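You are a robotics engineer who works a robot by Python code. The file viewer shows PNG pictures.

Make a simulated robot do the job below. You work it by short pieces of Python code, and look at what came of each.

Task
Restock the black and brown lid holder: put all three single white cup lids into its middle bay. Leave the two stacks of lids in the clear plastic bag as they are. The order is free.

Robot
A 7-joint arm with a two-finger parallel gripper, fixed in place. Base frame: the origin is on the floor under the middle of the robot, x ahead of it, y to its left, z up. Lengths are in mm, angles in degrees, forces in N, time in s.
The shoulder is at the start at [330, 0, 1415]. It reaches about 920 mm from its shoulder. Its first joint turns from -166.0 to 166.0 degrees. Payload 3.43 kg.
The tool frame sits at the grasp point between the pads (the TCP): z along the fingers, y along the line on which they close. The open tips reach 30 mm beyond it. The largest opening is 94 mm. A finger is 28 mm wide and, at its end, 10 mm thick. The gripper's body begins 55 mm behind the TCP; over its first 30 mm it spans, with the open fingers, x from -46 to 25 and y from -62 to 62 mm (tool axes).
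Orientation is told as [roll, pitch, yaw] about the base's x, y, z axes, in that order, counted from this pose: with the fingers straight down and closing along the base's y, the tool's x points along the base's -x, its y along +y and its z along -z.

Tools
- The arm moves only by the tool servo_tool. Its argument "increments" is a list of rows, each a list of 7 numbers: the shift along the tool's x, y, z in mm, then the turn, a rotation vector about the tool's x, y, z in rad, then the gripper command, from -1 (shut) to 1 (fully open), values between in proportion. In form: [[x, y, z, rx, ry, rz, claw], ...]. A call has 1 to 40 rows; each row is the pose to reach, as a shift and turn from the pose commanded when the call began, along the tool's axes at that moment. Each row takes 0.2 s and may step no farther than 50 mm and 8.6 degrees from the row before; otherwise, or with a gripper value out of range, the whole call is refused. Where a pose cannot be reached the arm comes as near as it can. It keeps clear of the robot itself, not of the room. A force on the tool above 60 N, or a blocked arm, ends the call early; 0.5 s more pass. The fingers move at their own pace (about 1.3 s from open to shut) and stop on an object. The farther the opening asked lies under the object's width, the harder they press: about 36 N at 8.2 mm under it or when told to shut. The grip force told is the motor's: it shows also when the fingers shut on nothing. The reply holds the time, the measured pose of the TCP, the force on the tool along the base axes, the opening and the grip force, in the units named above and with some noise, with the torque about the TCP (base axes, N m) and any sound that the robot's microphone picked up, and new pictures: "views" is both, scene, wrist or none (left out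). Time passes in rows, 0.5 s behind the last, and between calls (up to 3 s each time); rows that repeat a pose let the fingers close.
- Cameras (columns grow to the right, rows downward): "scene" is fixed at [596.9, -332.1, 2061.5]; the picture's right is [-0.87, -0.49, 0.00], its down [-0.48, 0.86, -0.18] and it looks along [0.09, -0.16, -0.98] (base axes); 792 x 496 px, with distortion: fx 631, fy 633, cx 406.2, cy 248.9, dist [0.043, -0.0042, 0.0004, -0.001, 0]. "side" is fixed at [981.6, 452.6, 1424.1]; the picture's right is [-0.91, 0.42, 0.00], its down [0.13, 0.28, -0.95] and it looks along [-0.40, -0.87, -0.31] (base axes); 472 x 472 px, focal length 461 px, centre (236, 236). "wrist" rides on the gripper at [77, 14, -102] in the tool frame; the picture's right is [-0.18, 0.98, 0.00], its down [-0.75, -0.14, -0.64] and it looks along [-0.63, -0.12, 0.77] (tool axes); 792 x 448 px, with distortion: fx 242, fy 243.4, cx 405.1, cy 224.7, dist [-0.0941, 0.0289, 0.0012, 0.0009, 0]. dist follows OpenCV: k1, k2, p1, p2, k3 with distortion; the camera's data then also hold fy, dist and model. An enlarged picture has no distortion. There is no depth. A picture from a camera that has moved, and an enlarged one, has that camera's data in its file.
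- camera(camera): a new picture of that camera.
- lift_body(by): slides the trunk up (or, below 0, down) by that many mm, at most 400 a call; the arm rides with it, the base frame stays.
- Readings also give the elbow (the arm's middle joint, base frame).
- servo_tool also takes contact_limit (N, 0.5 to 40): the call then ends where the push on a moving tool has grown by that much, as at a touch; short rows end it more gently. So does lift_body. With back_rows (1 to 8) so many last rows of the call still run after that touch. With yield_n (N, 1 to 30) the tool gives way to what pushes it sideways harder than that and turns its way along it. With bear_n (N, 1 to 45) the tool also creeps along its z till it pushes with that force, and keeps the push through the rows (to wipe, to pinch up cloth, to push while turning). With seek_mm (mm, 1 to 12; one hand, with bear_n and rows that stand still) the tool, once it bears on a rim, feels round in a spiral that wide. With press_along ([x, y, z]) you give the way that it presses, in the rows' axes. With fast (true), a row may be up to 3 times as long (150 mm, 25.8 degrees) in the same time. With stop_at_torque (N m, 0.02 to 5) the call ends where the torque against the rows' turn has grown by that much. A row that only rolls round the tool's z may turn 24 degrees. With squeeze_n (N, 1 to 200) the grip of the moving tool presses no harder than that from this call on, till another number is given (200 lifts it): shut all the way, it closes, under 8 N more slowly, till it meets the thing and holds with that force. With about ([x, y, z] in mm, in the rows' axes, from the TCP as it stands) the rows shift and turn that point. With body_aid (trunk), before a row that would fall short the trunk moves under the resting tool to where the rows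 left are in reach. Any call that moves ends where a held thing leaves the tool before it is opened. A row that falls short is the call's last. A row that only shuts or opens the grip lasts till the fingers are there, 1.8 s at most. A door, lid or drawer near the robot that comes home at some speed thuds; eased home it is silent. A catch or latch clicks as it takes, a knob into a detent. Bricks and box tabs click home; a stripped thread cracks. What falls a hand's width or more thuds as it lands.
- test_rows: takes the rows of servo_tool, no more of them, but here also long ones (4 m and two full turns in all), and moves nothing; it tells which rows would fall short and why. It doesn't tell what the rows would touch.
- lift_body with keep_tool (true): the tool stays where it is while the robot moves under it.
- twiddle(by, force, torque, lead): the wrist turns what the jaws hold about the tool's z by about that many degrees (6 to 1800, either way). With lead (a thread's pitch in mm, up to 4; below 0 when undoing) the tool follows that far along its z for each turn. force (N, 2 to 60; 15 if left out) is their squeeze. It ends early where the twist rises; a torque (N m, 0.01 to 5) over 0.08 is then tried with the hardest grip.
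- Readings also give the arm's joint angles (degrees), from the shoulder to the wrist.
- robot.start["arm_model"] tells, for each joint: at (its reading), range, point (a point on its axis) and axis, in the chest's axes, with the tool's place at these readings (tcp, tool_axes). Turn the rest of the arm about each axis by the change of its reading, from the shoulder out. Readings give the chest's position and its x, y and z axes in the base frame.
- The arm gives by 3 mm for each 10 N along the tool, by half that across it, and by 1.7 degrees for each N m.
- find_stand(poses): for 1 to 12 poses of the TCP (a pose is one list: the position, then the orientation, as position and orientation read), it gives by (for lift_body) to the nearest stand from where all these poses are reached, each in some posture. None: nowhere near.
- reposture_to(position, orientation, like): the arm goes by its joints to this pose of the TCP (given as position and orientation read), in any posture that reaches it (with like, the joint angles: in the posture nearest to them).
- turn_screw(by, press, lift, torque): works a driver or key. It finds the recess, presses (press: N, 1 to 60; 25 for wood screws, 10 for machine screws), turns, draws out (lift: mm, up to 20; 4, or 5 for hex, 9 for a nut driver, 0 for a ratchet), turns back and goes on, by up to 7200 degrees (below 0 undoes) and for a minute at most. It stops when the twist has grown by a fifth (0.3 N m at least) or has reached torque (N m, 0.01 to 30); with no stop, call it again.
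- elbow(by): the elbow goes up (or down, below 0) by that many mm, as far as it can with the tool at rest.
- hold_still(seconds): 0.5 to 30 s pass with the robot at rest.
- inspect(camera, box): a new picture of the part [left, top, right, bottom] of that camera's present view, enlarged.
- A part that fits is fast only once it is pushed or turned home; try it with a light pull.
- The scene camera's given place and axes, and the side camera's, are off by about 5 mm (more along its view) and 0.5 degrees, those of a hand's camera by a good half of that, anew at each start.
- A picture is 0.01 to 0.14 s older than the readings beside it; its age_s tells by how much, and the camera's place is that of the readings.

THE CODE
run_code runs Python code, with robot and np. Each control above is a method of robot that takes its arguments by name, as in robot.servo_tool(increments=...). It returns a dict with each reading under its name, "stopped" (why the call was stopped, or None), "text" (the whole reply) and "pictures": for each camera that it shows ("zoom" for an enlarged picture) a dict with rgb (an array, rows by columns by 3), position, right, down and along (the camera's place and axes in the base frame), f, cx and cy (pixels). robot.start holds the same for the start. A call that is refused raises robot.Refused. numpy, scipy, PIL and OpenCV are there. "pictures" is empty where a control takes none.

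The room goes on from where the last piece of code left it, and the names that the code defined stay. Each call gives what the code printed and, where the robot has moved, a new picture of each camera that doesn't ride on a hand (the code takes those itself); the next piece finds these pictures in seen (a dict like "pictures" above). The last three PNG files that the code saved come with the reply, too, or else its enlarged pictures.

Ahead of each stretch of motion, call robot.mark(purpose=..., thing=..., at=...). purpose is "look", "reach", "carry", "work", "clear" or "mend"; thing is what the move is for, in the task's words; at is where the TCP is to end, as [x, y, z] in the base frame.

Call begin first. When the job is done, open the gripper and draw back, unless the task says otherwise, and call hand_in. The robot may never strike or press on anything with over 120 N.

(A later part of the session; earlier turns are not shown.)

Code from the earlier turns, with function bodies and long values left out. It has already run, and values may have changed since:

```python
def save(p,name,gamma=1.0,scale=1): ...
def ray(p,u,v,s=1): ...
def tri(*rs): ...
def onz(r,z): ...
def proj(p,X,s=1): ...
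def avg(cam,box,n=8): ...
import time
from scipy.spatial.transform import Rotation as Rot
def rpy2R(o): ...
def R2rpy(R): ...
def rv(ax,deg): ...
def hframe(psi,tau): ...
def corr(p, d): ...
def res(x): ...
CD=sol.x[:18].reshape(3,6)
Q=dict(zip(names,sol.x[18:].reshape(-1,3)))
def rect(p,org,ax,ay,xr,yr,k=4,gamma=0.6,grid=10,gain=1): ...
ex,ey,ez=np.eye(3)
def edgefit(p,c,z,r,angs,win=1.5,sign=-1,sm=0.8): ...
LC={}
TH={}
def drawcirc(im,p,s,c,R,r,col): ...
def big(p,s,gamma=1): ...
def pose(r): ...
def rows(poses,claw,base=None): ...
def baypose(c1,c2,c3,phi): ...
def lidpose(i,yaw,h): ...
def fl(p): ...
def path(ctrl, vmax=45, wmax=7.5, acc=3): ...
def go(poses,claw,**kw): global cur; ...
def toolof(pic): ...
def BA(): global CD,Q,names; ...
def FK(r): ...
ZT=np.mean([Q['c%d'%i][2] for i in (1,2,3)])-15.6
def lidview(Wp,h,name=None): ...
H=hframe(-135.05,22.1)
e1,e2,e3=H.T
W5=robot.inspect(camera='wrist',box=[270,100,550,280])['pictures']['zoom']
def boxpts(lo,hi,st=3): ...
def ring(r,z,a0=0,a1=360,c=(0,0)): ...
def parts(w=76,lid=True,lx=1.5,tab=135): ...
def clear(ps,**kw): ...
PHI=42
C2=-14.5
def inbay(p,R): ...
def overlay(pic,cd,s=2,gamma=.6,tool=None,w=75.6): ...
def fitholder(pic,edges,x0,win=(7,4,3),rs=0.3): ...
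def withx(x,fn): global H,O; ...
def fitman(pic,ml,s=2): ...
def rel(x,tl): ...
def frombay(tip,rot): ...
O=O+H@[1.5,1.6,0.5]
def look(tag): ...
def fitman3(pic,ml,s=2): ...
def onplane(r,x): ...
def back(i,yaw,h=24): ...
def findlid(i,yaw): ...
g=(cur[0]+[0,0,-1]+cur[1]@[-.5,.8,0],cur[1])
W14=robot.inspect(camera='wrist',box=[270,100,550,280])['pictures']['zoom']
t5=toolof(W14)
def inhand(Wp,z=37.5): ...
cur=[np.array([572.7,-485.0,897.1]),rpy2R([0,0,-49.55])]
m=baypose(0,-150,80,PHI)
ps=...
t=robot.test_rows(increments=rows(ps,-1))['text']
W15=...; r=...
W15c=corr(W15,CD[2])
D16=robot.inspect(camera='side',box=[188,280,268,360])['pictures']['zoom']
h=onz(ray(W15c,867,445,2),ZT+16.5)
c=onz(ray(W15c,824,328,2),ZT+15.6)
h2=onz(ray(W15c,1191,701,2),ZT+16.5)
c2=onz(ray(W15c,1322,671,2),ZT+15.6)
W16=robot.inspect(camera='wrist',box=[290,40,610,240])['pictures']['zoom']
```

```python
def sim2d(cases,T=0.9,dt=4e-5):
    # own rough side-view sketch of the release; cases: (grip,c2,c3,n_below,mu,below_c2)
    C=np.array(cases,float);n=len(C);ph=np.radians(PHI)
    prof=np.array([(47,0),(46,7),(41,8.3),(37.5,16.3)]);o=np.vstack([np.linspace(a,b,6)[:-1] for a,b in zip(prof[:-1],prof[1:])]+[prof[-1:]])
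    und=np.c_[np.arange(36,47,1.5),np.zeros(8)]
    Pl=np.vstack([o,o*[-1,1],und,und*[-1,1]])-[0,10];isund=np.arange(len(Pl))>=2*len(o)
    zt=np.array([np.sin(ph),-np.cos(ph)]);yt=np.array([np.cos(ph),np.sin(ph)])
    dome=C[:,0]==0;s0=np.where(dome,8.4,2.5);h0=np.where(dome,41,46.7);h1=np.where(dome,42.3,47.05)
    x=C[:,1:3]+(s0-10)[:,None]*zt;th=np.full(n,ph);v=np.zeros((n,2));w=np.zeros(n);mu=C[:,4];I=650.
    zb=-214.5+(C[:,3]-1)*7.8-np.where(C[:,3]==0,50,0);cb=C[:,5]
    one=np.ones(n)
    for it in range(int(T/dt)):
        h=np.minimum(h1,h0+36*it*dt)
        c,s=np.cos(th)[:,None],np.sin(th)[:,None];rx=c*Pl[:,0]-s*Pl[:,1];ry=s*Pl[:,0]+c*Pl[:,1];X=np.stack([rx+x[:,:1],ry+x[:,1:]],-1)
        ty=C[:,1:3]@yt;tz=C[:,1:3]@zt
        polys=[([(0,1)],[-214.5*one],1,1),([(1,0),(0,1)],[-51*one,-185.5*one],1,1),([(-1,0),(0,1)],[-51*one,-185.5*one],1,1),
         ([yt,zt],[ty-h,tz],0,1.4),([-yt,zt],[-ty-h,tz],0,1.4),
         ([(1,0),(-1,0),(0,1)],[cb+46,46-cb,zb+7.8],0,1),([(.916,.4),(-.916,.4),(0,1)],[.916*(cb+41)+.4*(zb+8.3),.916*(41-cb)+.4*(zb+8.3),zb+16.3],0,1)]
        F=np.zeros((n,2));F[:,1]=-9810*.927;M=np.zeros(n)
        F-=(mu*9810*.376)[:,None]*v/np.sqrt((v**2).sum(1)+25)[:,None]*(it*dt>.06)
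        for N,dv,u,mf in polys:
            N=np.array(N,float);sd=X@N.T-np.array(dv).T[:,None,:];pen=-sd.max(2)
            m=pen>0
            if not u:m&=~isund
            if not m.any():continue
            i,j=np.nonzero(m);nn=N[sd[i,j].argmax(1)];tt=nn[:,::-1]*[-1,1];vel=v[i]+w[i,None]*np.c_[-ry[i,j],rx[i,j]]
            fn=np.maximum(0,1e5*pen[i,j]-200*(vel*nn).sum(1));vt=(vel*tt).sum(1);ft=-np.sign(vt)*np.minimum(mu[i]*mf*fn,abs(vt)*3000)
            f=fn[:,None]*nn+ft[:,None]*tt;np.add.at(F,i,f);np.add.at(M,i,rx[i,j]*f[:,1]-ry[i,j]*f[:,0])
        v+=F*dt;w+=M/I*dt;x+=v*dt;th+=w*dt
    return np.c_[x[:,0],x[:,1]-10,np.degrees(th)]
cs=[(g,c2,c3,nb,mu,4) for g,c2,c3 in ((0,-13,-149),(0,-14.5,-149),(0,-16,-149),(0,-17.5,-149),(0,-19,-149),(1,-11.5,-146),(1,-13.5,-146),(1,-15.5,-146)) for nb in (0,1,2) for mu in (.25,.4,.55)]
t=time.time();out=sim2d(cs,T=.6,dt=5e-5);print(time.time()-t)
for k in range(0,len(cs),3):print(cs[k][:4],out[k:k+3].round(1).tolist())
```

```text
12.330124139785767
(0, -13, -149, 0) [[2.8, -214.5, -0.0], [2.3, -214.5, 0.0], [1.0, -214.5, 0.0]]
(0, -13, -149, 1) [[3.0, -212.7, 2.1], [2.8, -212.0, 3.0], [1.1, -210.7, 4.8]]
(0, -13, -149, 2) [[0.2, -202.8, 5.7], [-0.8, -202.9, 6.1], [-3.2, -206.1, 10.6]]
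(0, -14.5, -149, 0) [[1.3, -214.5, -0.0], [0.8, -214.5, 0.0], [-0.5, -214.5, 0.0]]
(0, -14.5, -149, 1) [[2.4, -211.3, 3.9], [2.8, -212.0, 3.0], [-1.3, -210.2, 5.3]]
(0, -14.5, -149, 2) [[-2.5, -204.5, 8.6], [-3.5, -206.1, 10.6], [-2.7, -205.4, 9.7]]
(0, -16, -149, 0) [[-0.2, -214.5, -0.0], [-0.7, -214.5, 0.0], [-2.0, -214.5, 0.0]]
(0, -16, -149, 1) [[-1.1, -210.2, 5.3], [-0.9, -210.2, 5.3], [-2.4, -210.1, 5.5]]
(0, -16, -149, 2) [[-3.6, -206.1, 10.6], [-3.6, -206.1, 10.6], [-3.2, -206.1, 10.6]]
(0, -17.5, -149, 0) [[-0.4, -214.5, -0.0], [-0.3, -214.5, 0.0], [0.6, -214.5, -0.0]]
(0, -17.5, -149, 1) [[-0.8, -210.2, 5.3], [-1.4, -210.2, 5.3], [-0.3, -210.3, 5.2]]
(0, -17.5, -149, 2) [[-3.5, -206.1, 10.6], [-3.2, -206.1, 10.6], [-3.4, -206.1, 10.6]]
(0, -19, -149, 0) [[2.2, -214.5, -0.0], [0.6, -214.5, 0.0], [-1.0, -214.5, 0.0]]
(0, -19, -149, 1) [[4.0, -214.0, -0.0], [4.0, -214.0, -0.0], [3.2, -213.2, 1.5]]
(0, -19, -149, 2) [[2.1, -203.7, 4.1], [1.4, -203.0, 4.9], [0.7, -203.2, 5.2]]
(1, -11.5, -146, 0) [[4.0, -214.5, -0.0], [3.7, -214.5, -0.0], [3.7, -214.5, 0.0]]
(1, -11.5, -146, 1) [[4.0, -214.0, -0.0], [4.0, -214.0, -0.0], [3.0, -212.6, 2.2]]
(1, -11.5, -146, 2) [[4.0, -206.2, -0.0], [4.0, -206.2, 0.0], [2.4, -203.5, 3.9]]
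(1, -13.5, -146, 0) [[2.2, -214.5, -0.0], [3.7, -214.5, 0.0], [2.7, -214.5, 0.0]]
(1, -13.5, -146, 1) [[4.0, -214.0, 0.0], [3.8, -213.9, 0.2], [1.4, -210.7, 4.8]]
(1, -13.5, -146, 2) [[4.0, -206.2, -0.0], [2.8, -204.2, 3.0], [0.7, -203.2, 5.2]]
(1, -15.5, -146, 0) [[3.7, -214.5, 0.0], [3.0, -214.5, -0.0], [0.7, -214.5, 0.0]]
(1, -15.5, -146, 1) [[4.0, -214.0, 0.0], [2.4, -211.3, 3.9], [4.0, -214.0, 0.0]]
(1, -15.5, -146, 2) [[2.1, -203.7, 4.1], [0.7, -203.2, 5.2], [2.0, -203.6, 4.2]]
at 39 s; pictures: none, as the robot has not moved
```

```python
LC[3]=np.array([570.3,-486.8]);TH[3]=-3.3;Y3=TH[3]-45
a=toolof(W15);b=toolof(W16);c=pose(r)
cur=[(a[0]+b[0]+c[0])/3,Rot.from_matrix([a[1],b[1],c[1]]).mean().as_matrix()];print(a[0],b[0],c[0],R2rpy(cur[1]))
robot.mark(purpose='mend',thing='second single white cup lid',at=fl(lidpose(3,Y3,2.5)[0]))
ps=path([cur,lidpose(3,Y3,75),lidpose(3,Y3,15)],vmax=24,wmax=7,acc=2.5);print(len(ps))
r=go(ps,1,squeeze_n=20)
W17,W17c,tl=findlid(3,Y3)
def lidfit(Wp,c0):
    tl=toolof(Wp);Wc=corr(Wp,CD[2]);yaw=R2rpy(tl[1])[2]
    x,e=edgefit(Wc,c0,ZT+.7,47,yaw+np.arange(175,275,2),win=2.2)
    return x,e,tl[1].T@(np.r_[x[:2],ZT]-tl[0])
```

```text
[ 541.44 -511.07 1046.45] [ 541.75 -511.01 1046.75] [ 539.9 -512.  1046.5] [ -9.4   -7.   -21.27]
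9
clock: 41.1
position: [570.6, -488.5, 906.3]
orientation: [-0.1, 0.0, -48.5]
wrist_force: [-0.3, 1.2, -0.2]
wrist_torque: [0.02, 0.01, 0.0]
width: 94.2
gripper_force: 0.2
joint angles: [24.3, 83.2, 106.3, 74.2, -87.8, -72.4, -51.2]
elbow: [649.0, -183.2, 1209.6]
joints allow a turn about the tool's z of: [220.0, -120.0]
trunk travel left (down, up): [-460.0, 150.0]
chest position: [330.2, -0.2, 1264.9]
chest axes: [[1.0, 0.0, -0.0002], [0.0, 1.0, 0.0001], [0.0002, -0.0001, 1.0]]
aim [ 570.3  -486.8   904.27] [  0.    0.  -48.3]
tcp [ 570.69 -488.54  904.78] [ -0.1   -0.04 -48.51]
at 41 s; pictures: scene, side, a.png
```

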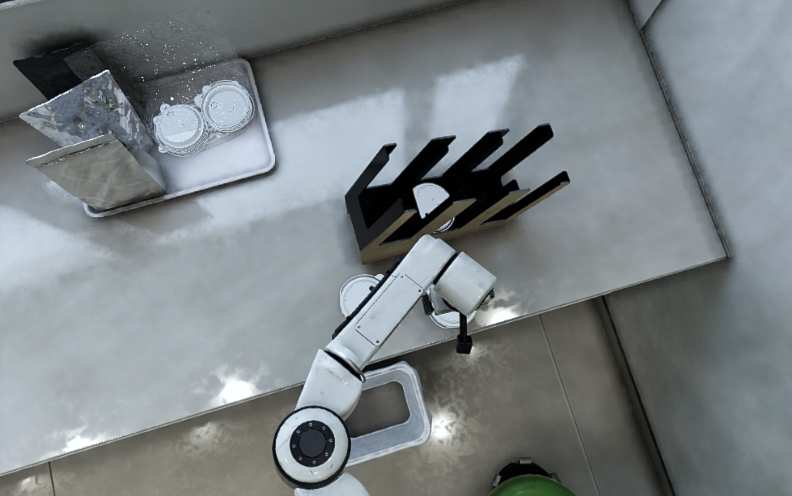

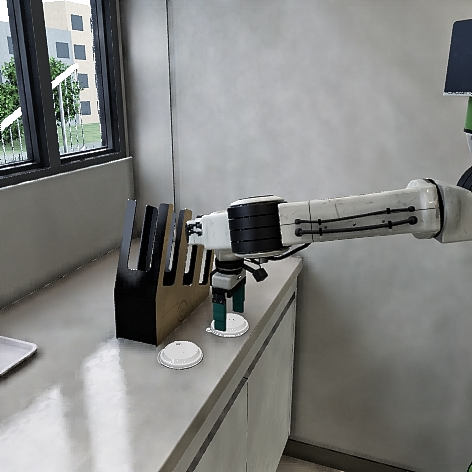

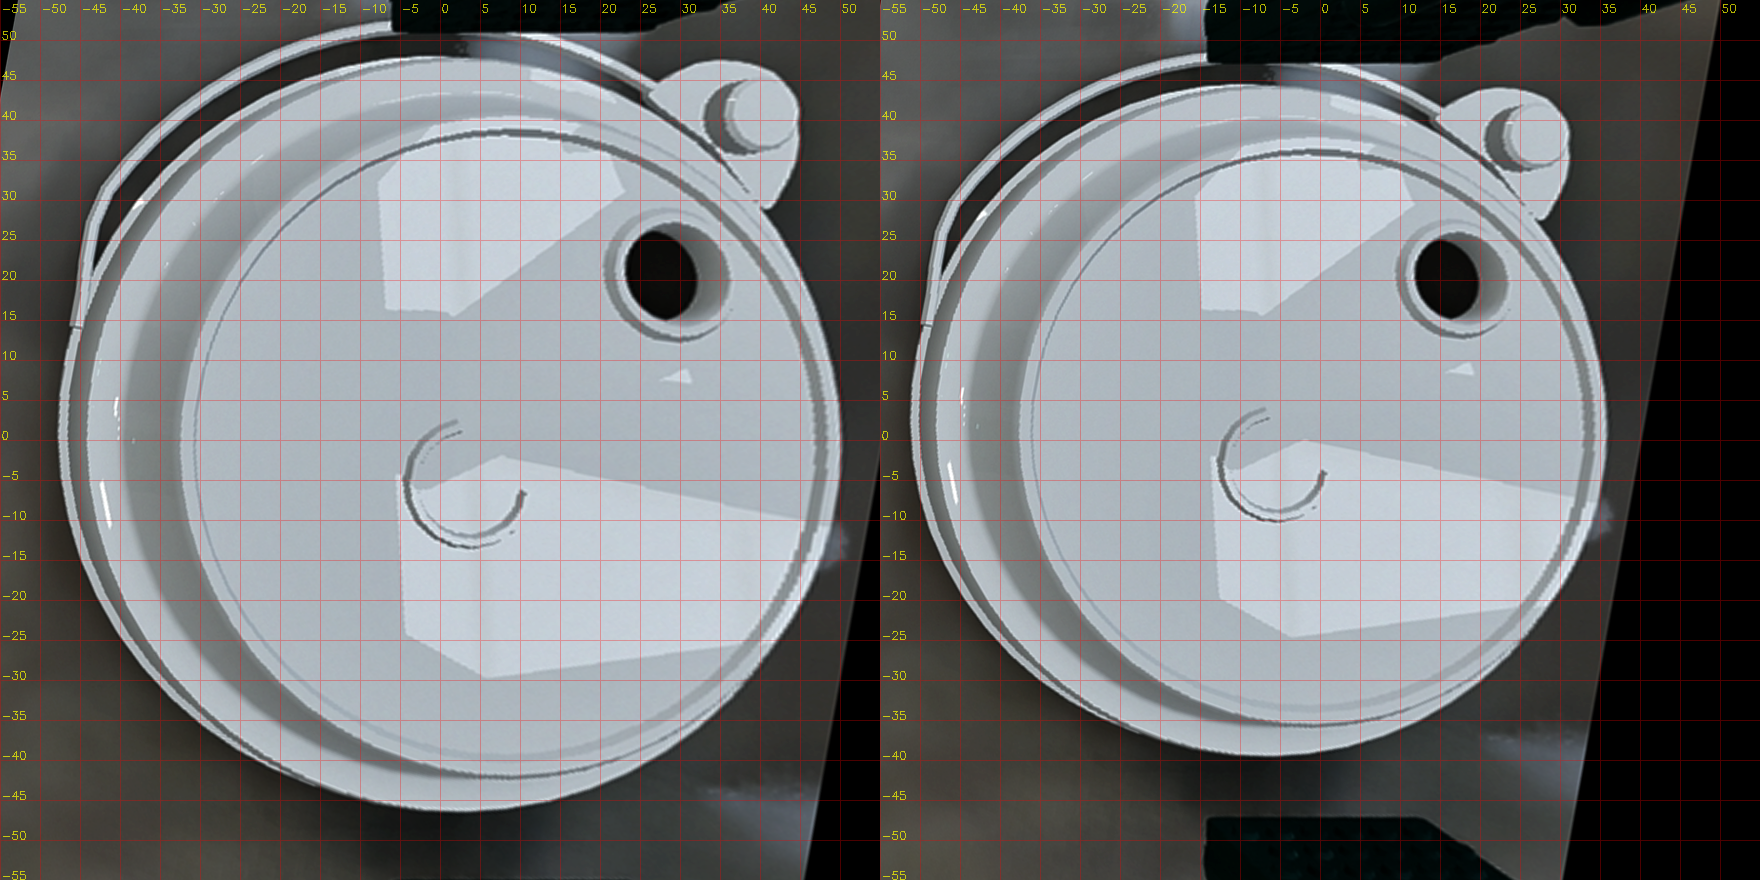

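```python
d=cur[1]@[0.3,1.45,0]
ps=[(cur[0]+d*k+[0,0,-z],cur[1]) for k,z in ((.7,2),(1,4.5),(1,7),(1,9.5),(1,12),(1,13.5))]
r=go(ps,1,contact_limit=3)
W18=robot.inspect(camera='wrist',box=[270,100,550,280])['pictures']['zoom'];print(toolof(W18)[0])
save(np.concatenate([lidview(W18,.5),lidview(W18,7.3)],1),'a.png')
D18=robot.inspect(camera='side',box=[188,280,268,360])['pictures']['zoom'];save(D18,'d.png',1.3,2)
```

```text
clock: 42.6
position: [569.7, -485.0, 897.0]
orientation: [-0.2, 0.0, -48.5]
wrist_force: [0.6, 0.4, -1.2]
wrist_torque: [-0.04, 0.0, 0.0]
width: 94.2
gripper_force: 0.0
joint angles: [24.0, 82.2, 106.5, 74.0, -86.9, -71.9, -51.1]
elbow: [651.5, -182.9, 1206.7]
joints allow a turn about the tool's z of: [220.0, -120.0]
trunk travel left (down, up): [-461.0, 149.0]
chest position: [330.3, -0.2, 1264.8]
chest axes: [[1.0, 0.0, -0.0002], [0.0, 1.0, 0.0001], [0.0002, -0.0001, 1.0]]
stopped in row 5: the force on the tool changed by as much as was asked; the commanded pose now lies on the row's line, as far along as the tool got
aim [ 571.18 -485.61  890.77] [  0.    0.  -48.3]
[ 571.28 -486.78  896.26]
at 43 s; pictures: scene, side, a.png, d.png
```

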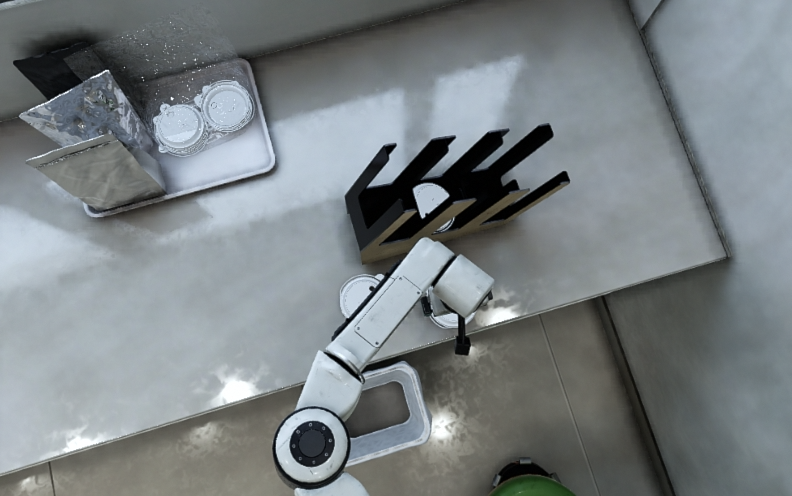

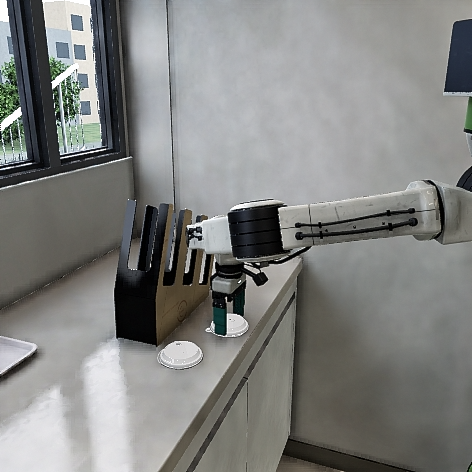

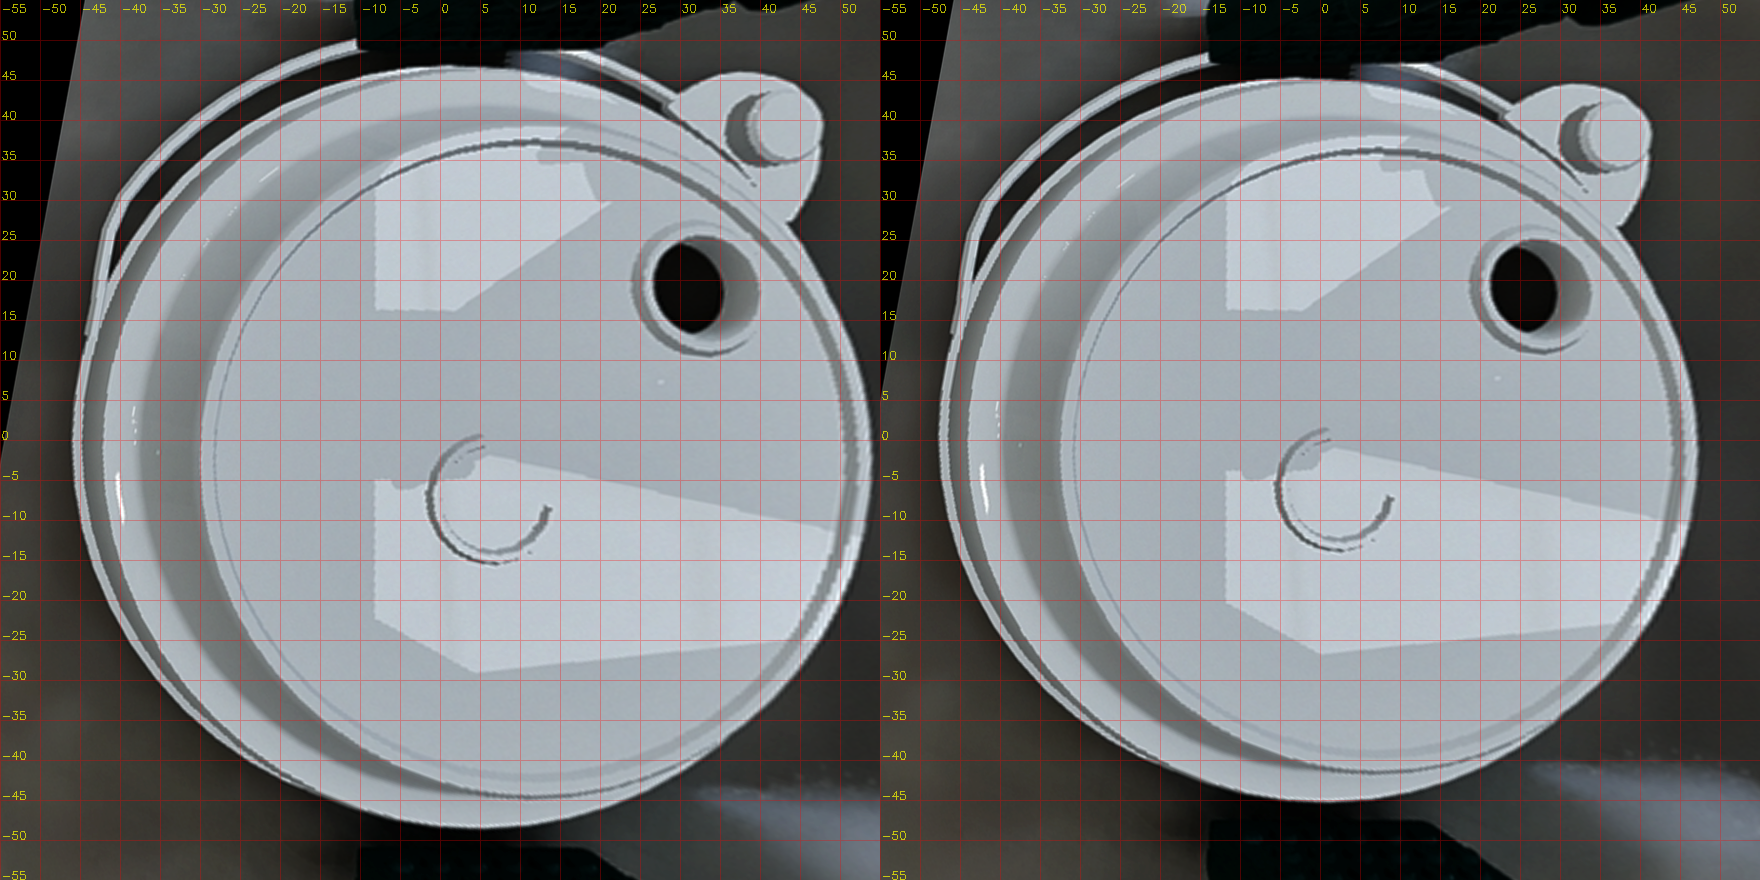

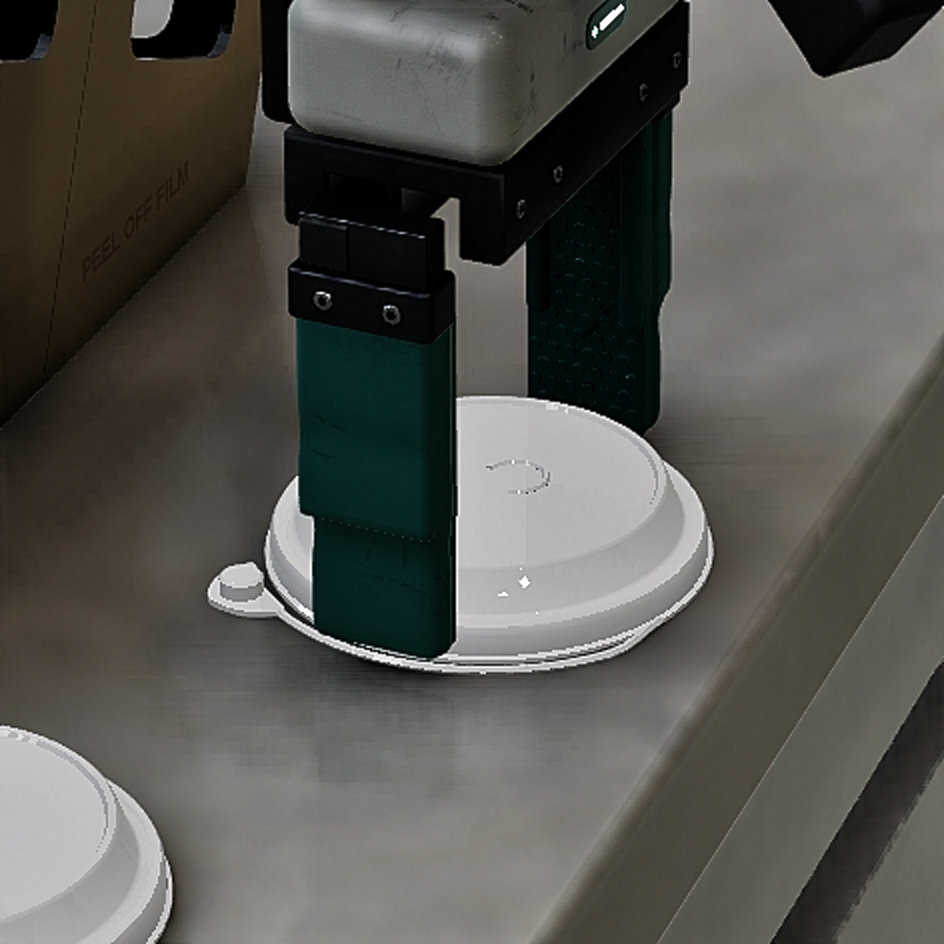

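```python
a=toolof(W18);c=pose(r);cur=[(a[0]+c[0])/2,Rot.from_matrix([a[1],c[1]]).mean().as_matrix()]
def lean(base,dy,dz,al):
    p,R=base;B=np.array([0,47,30.]);R2=R@rv(ex,-al);return p+R@(B+[0,dy,-dz])-R2@B,R2
ps=[lean(cur,-2.3,.7,.3),lean(cur,-3,.7,2),lean(cur,-3,.7,3.6)]
r=go(ps,1,contact_limit=3)
W19=robot.inspect(camera='wrist',box=[270,100,550,280])['pictures']['zoom'];save(W19,'a.png',1,2)
D19=robot.inspect(camera='side',box=[188,280,268,360])['pictures']['zoom'];save(D19,'d.png',1.3,2)
if not r['stopped']:
    r=go([tuple(cur)]*5,-1,squeeze_n=6)
    W20=robot.inspect(camera='wrist',box=[270,100,550,280])['pictures']['zoom'];save(W20,'b.png',1,2)
```

```text
clock: 43.7
position: [566.7, -487.7, 895.5]
orientation: [3.6, 0.0, -48.5]
wrist_force: [0.6, 1.3, 0.1]
wrist_torque: [0.0, -0.03, 0.01]
width: 94.2
gripper_force: 0.1
joint angles: [26.6, 83.1, 107.5, 73.0, -85.9, -74.2, -53.1]
elbow: [642.8, -197.7, 1208.7]
joints allow a turn about the tool's z of: [220.0, -120.0]
trunk travel left (down, up): [-461.0, 149.0]
chest position: [330.2, -0.2, 1264.9]
chest axes: [[1.0, 0.0, -0.0002], [0.0, 1.0, 0.0001], [0.0002, -0.0001, 1.0]]
aim [ 566.9  -489.07  894.34] [  3.38  -0.08 -48.53]
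clock: 46.1
position: [567.0, -489.1, 895.9]
orientation: [3.7, 0.0, -48.6]
wrist_force: [-0.3, 0.6, 0.5]
mean force: [-0.1, 0.2, 0.63]
wrist_torque: [0.02, -0.03, -0.02]
width: 81.0
gripper_force: 7.1
joint angles: [26.7, 83.0, 107.3, 72.6, -85.9, -74.3, -52.9]
elbow: [643.8, -197.2, 1213.2]
joints allow a turn about the tool's z of: [220.0, -120.0]
trunk travel left (down, up): [-461.0, 149.0]
chest position: [330.2, -0.2, 1264.9]
chest axes: [[1.0, 0.0, -0.0002], [0.0, 1.0, 0.0001], [0.0002, -0.0001, 1.0]]
aim [ 566.9  -489.07  894.34] [  3.38  -0.08 -48.53]
at 46 s; pictures: scene, side, a.png, d.png, b.png
```

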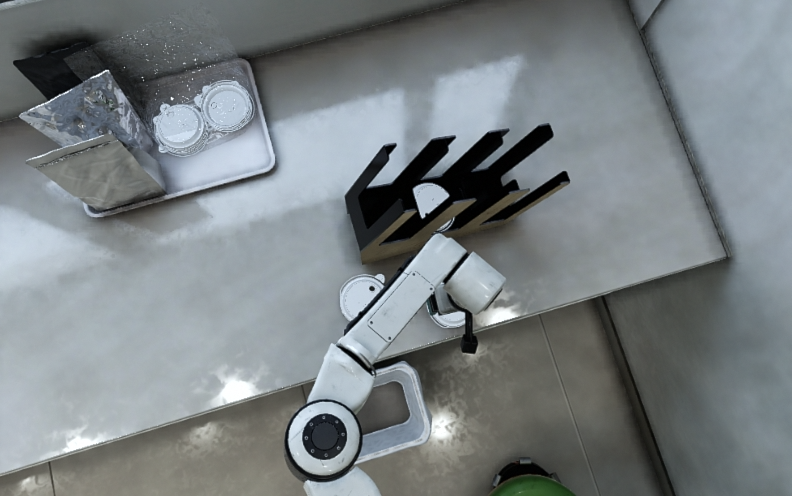

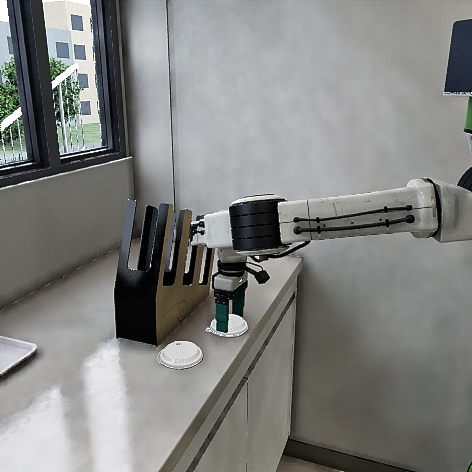

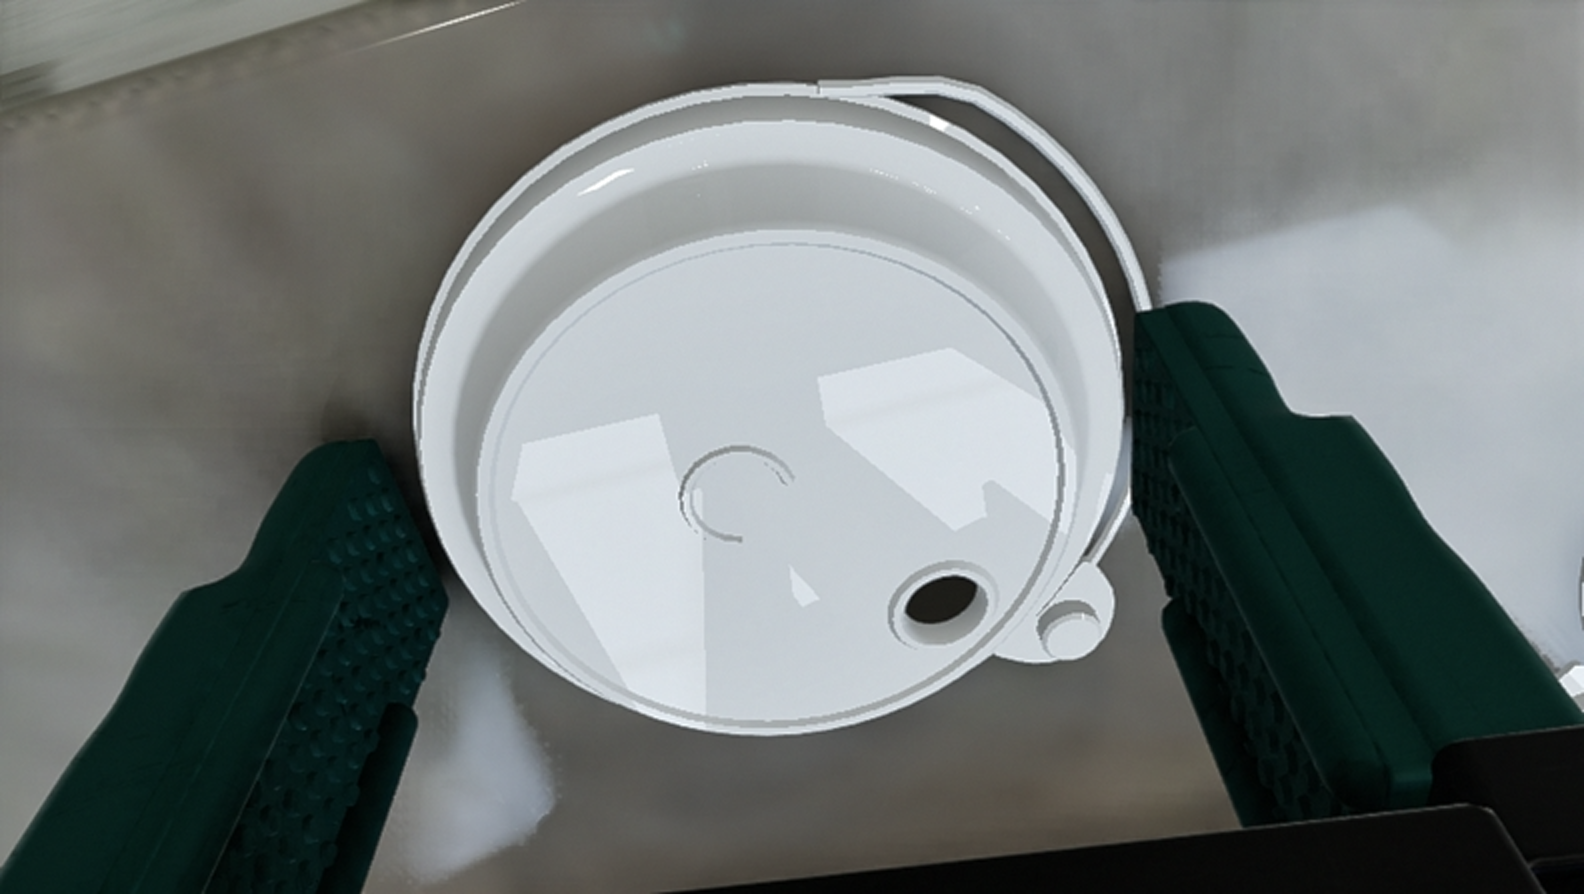

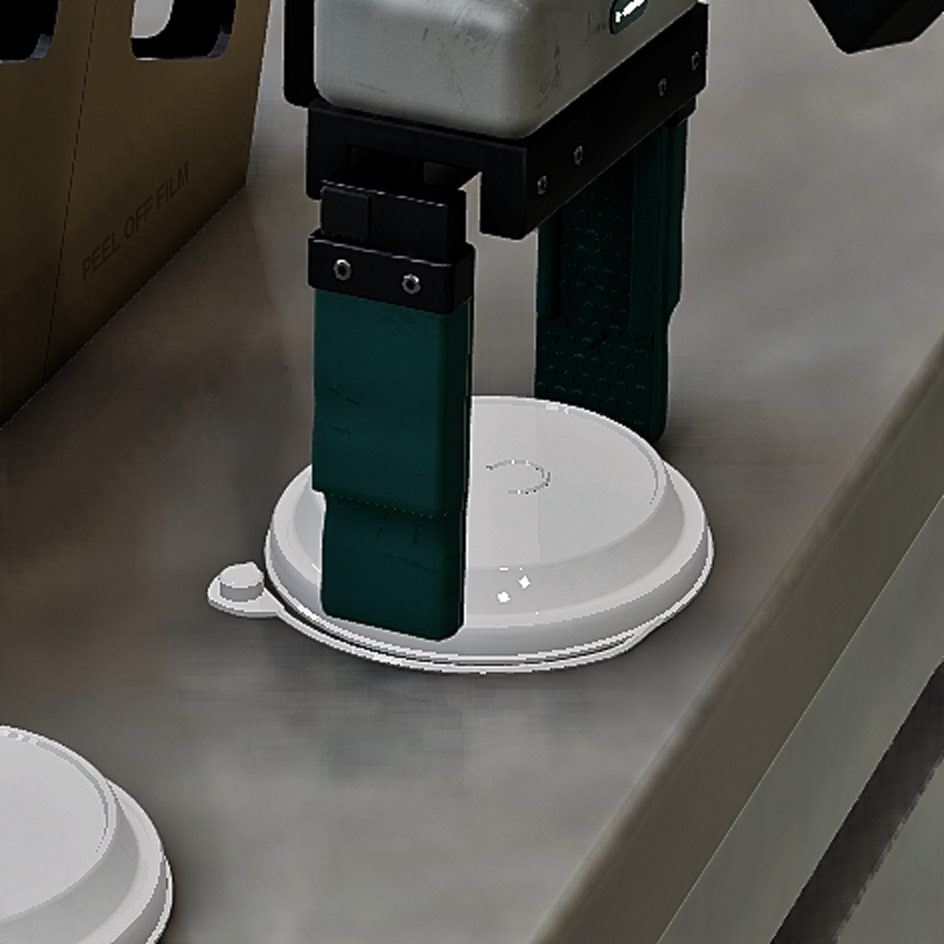

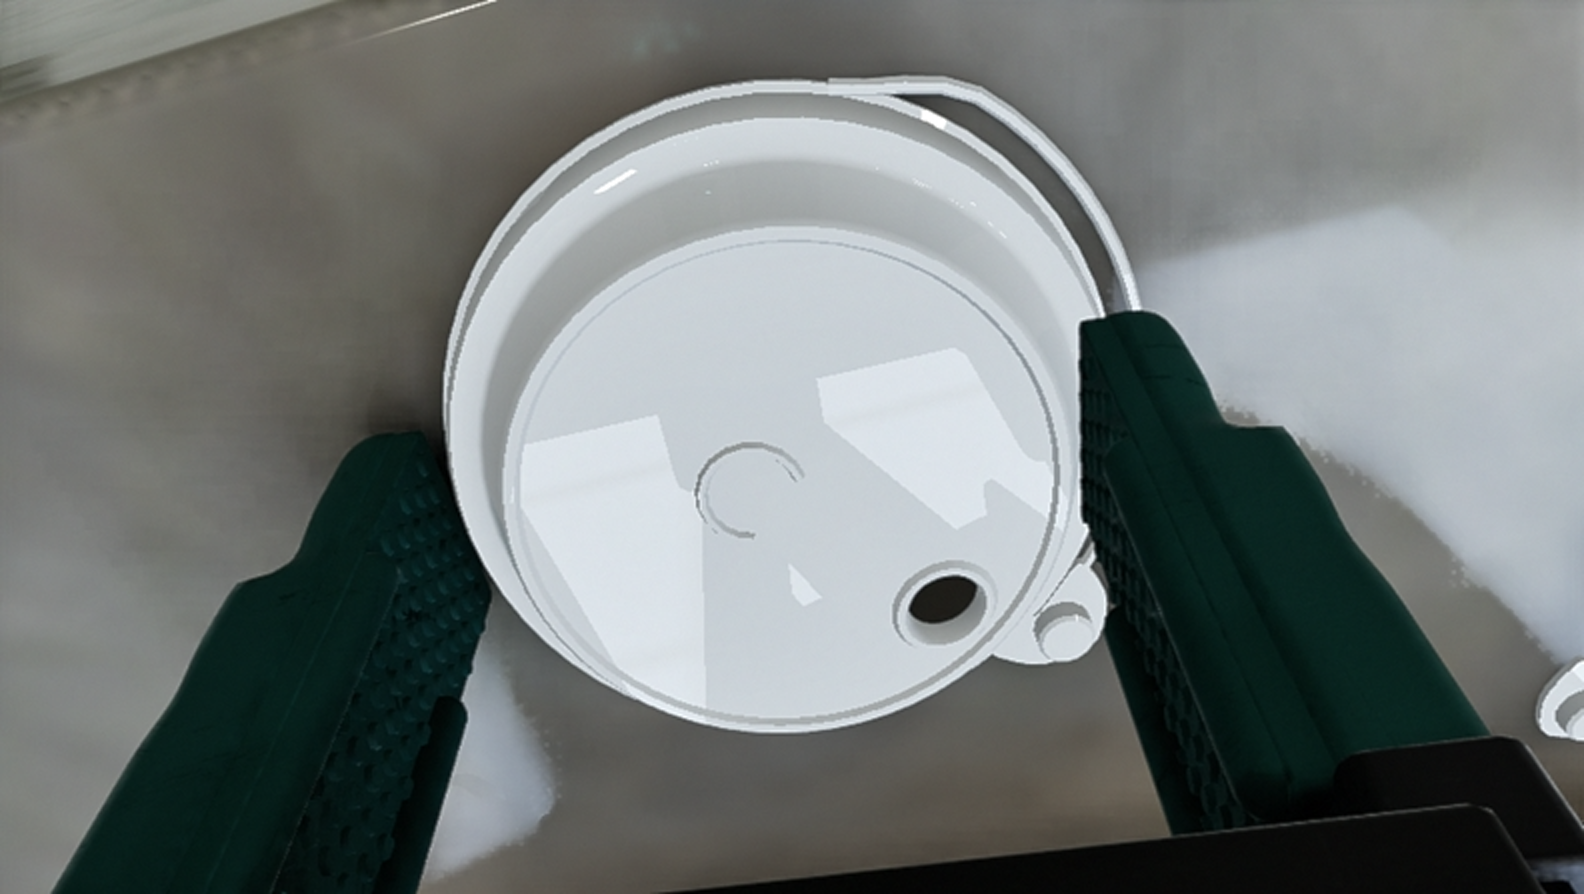

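```python
robot.mark(purpose='carry',thing='second single white cup lid',at=fl(baypose(0,C2,-149,PHI)[0]))
r=go(path([cur,(cur[0]+[0,0,25],cur[1])],vmax=11,acc=2),-1)
W21=robot.inspect(camera='wrist',box=[270,100,550,280])['pictures']['zoom'];save(W21,'b.png',1,2);t=toolof(W21);print(t[0],R2rpy(t[1]))
Rl=t[1]@rv(ex,3.6)
save(rect(corr(W21,CD[2]),t[0]+t[1]@[0,0,36],Rl[:,0],Rl[:,1],(-55,55),(-55,55),k=8,gamma=1.5,grid=5),'a.png')
```

```text
clock: 47.5
position: [568.9, -489.4, 920.9]
orientation: [3.7, -0.1, -48.4]
wrist_force: [-0.1, 0.3, 0.6]
wrist_torque: [0.01, -0.02, 0.02]
width: 80.9
gripper_force: 6.1
joint angles: [26.0, 84.8, 105.6, 74.3, -86.8, -76.4, -53.2]
elbow: [645.9, -194.9, 1221.7]
joints allow a turn about the tool's z of: [220.0, -120.0]
trunk travel left (down, up): [-461.0, 149.0]
chest position: [330.2, -0.2, 1264.9]
chest axes: [[1.0, 0.0, -0.0002], [0.0, 1.0, 0.0001], [0.0002, -0.0001, 1.0]]
aim [ 566.9  -489.07  919.34] [  3.38  -0.08 -48.53]
[ 568.66 -488.58  920.1 ] [  3.57  -0.14 -48.53]
at 48 s; pictures: scene, side, b.png, a.png
```

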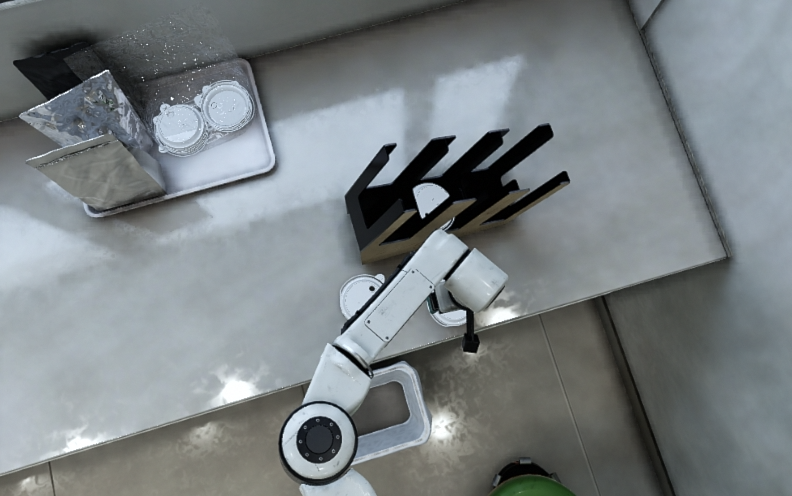

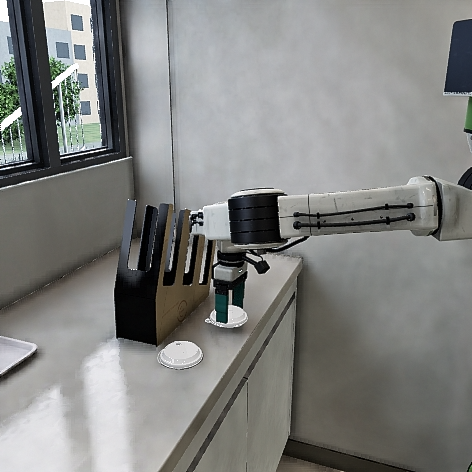

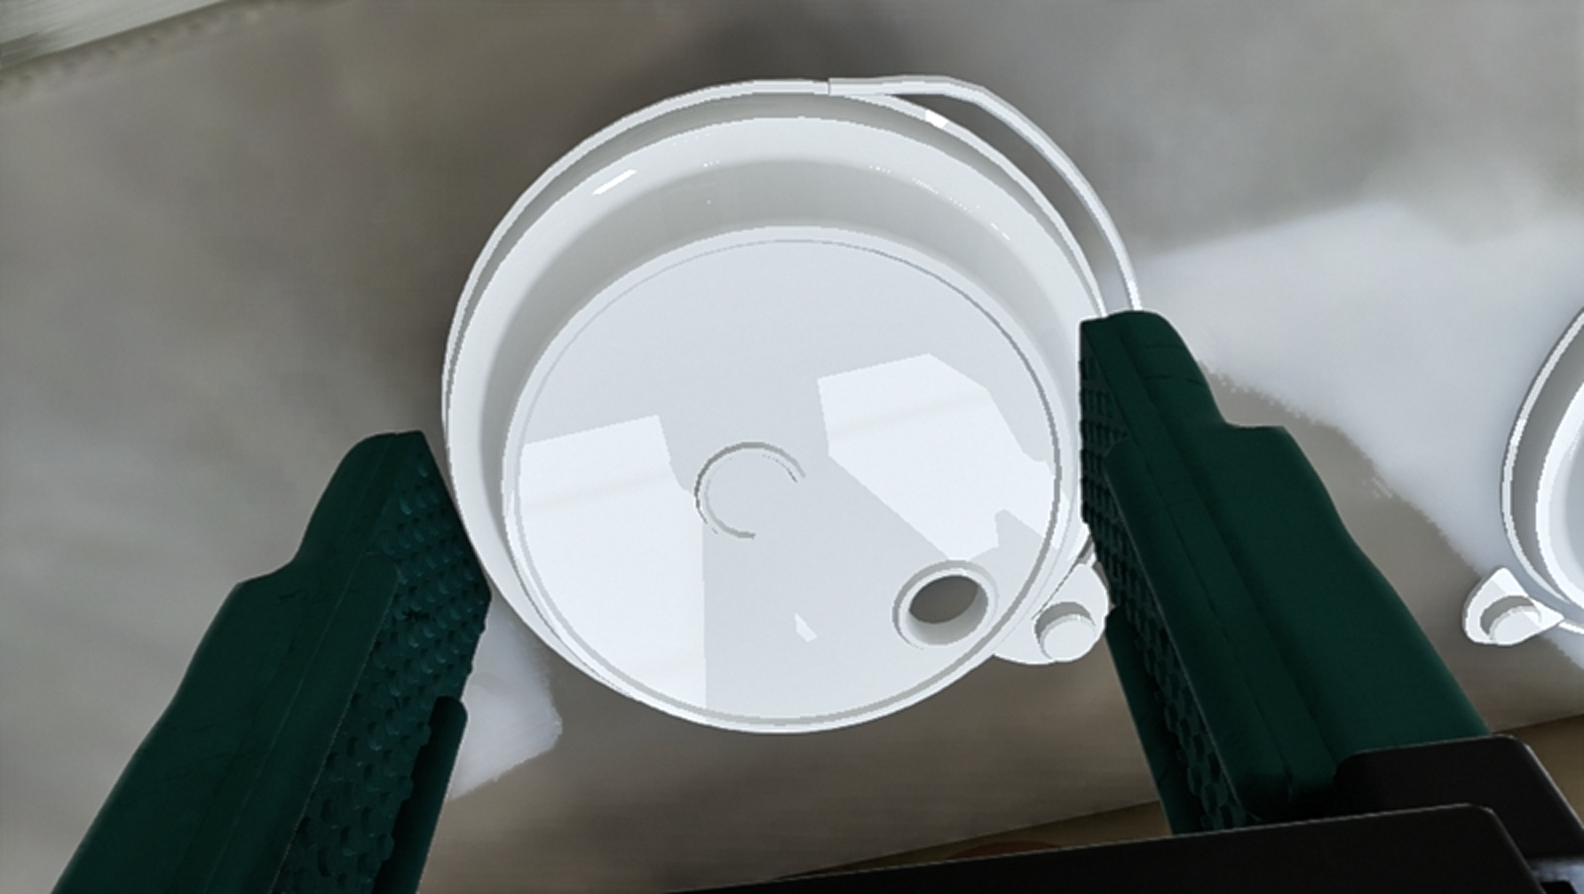

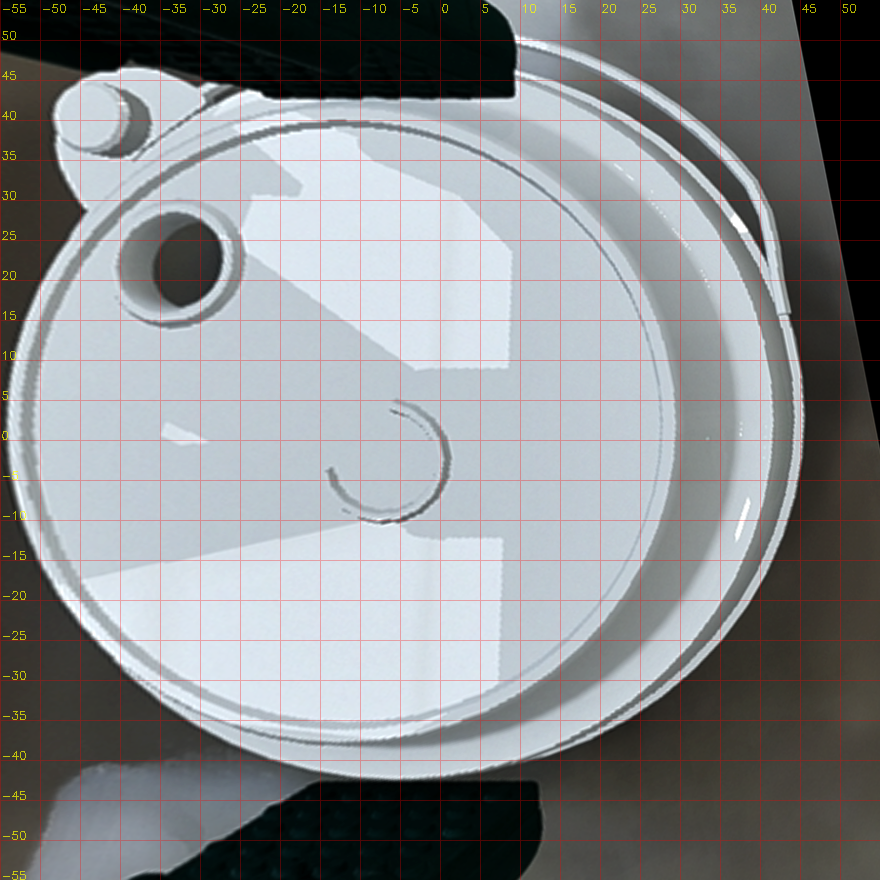

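```python
cur=[np.array([568.2,-488.8,920.5]),rpy2R([3.63,-.05,-48.5])]
C2b=-13.0;C1b=1.7
m=baypose(0,-140,80,PHI)
ps=path([cur,(cur[0]+[0,0,70]-5*e2,rpy2R([2,0,-42])),(m[0],rpy2R([-30,-22,25])),baypose(C1b,C2b,85,PHI),baypose(C1b,C2b,44,PHI)],vmax=36,wmax=6.8,acc=3.5)
print(len(ps),clear(ps,w=81,lx=-1.7),clear(ps[3:-4],w=81,lx=-1.7))
r=go(ps,-1)
W22=robot.inspect(camera='wrist',box=[290,40,610,240])['pictures']['zoom'];tl=toolof(W22);print(inbay(*tl),inbay(*pose(r)))
save(overlay(W22,CD[2],tool=tl,w=81),'a.png')
D22=robot.inspect(camera='side',box=[135,160,235,260])['pictures']['zoom'];save(D22,'b.png',.7,2)
S22=robot.inspect(camera='scene',box=[410,120,542,230])['pictures']['zoom'];save(S22,'c.png',.6,2)
```

```text
20 {'fing': (17.6, 19), 'rail': (88.3, 6), 'box': (75.8, 0), 'cam': (129.7, 19), 'wrist': (3.0, 0), 'lid': (18.0, 19), 'tab': (11.4, 19)} {'fing': (62.8, 7), 'rail': (88.3, 3), 'box': (77.8, 0), 'cam': (162.3, 0), 'wrist': (21.4, 0), 'lid': (54.1, 7), 'tab': (61.1, 12)}
clock: 51.8
position: [595.6, -665.3, 1179.6]
orientation: [-42.2, -22.2, 45.0]
wrist_force: [0.0, 0.0, -1.1]
wrist_torque: [-0.01, 0.0, 0.01]
width: 80.9
gripper_force: 6.2
joint angles: [47.6, 105.0, 99.7, 57.7, -61.5, -83.9, -142.9]
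elbow: [546.3, -290.2, 1356.6]
joints allow a turn about the tool's z of: [310.0, -30.0]
trunk travel left (down, up): [-461.0, 149.0]
chest position: [330.2, -0.3, 1264.8]
chest axes: [[1.0, -0.0001, -0.0002], [0.0001, 1.0, 0.0001], [0.0002, -0.0001, 1.0]]
aim [ 593.99 -664.74 1180.01] [-42.   -22.1   44.95]
(array([  1.88, -11.77,  43.35]), array([0.3 , 0.09, 0.1 ])) (array([  1.11, -11.4 ,  43.4 ]), array([0.18, 0.1 , 0.05]))
at 52 s; pictures: scene, side, a.png, b.png, c.png
```

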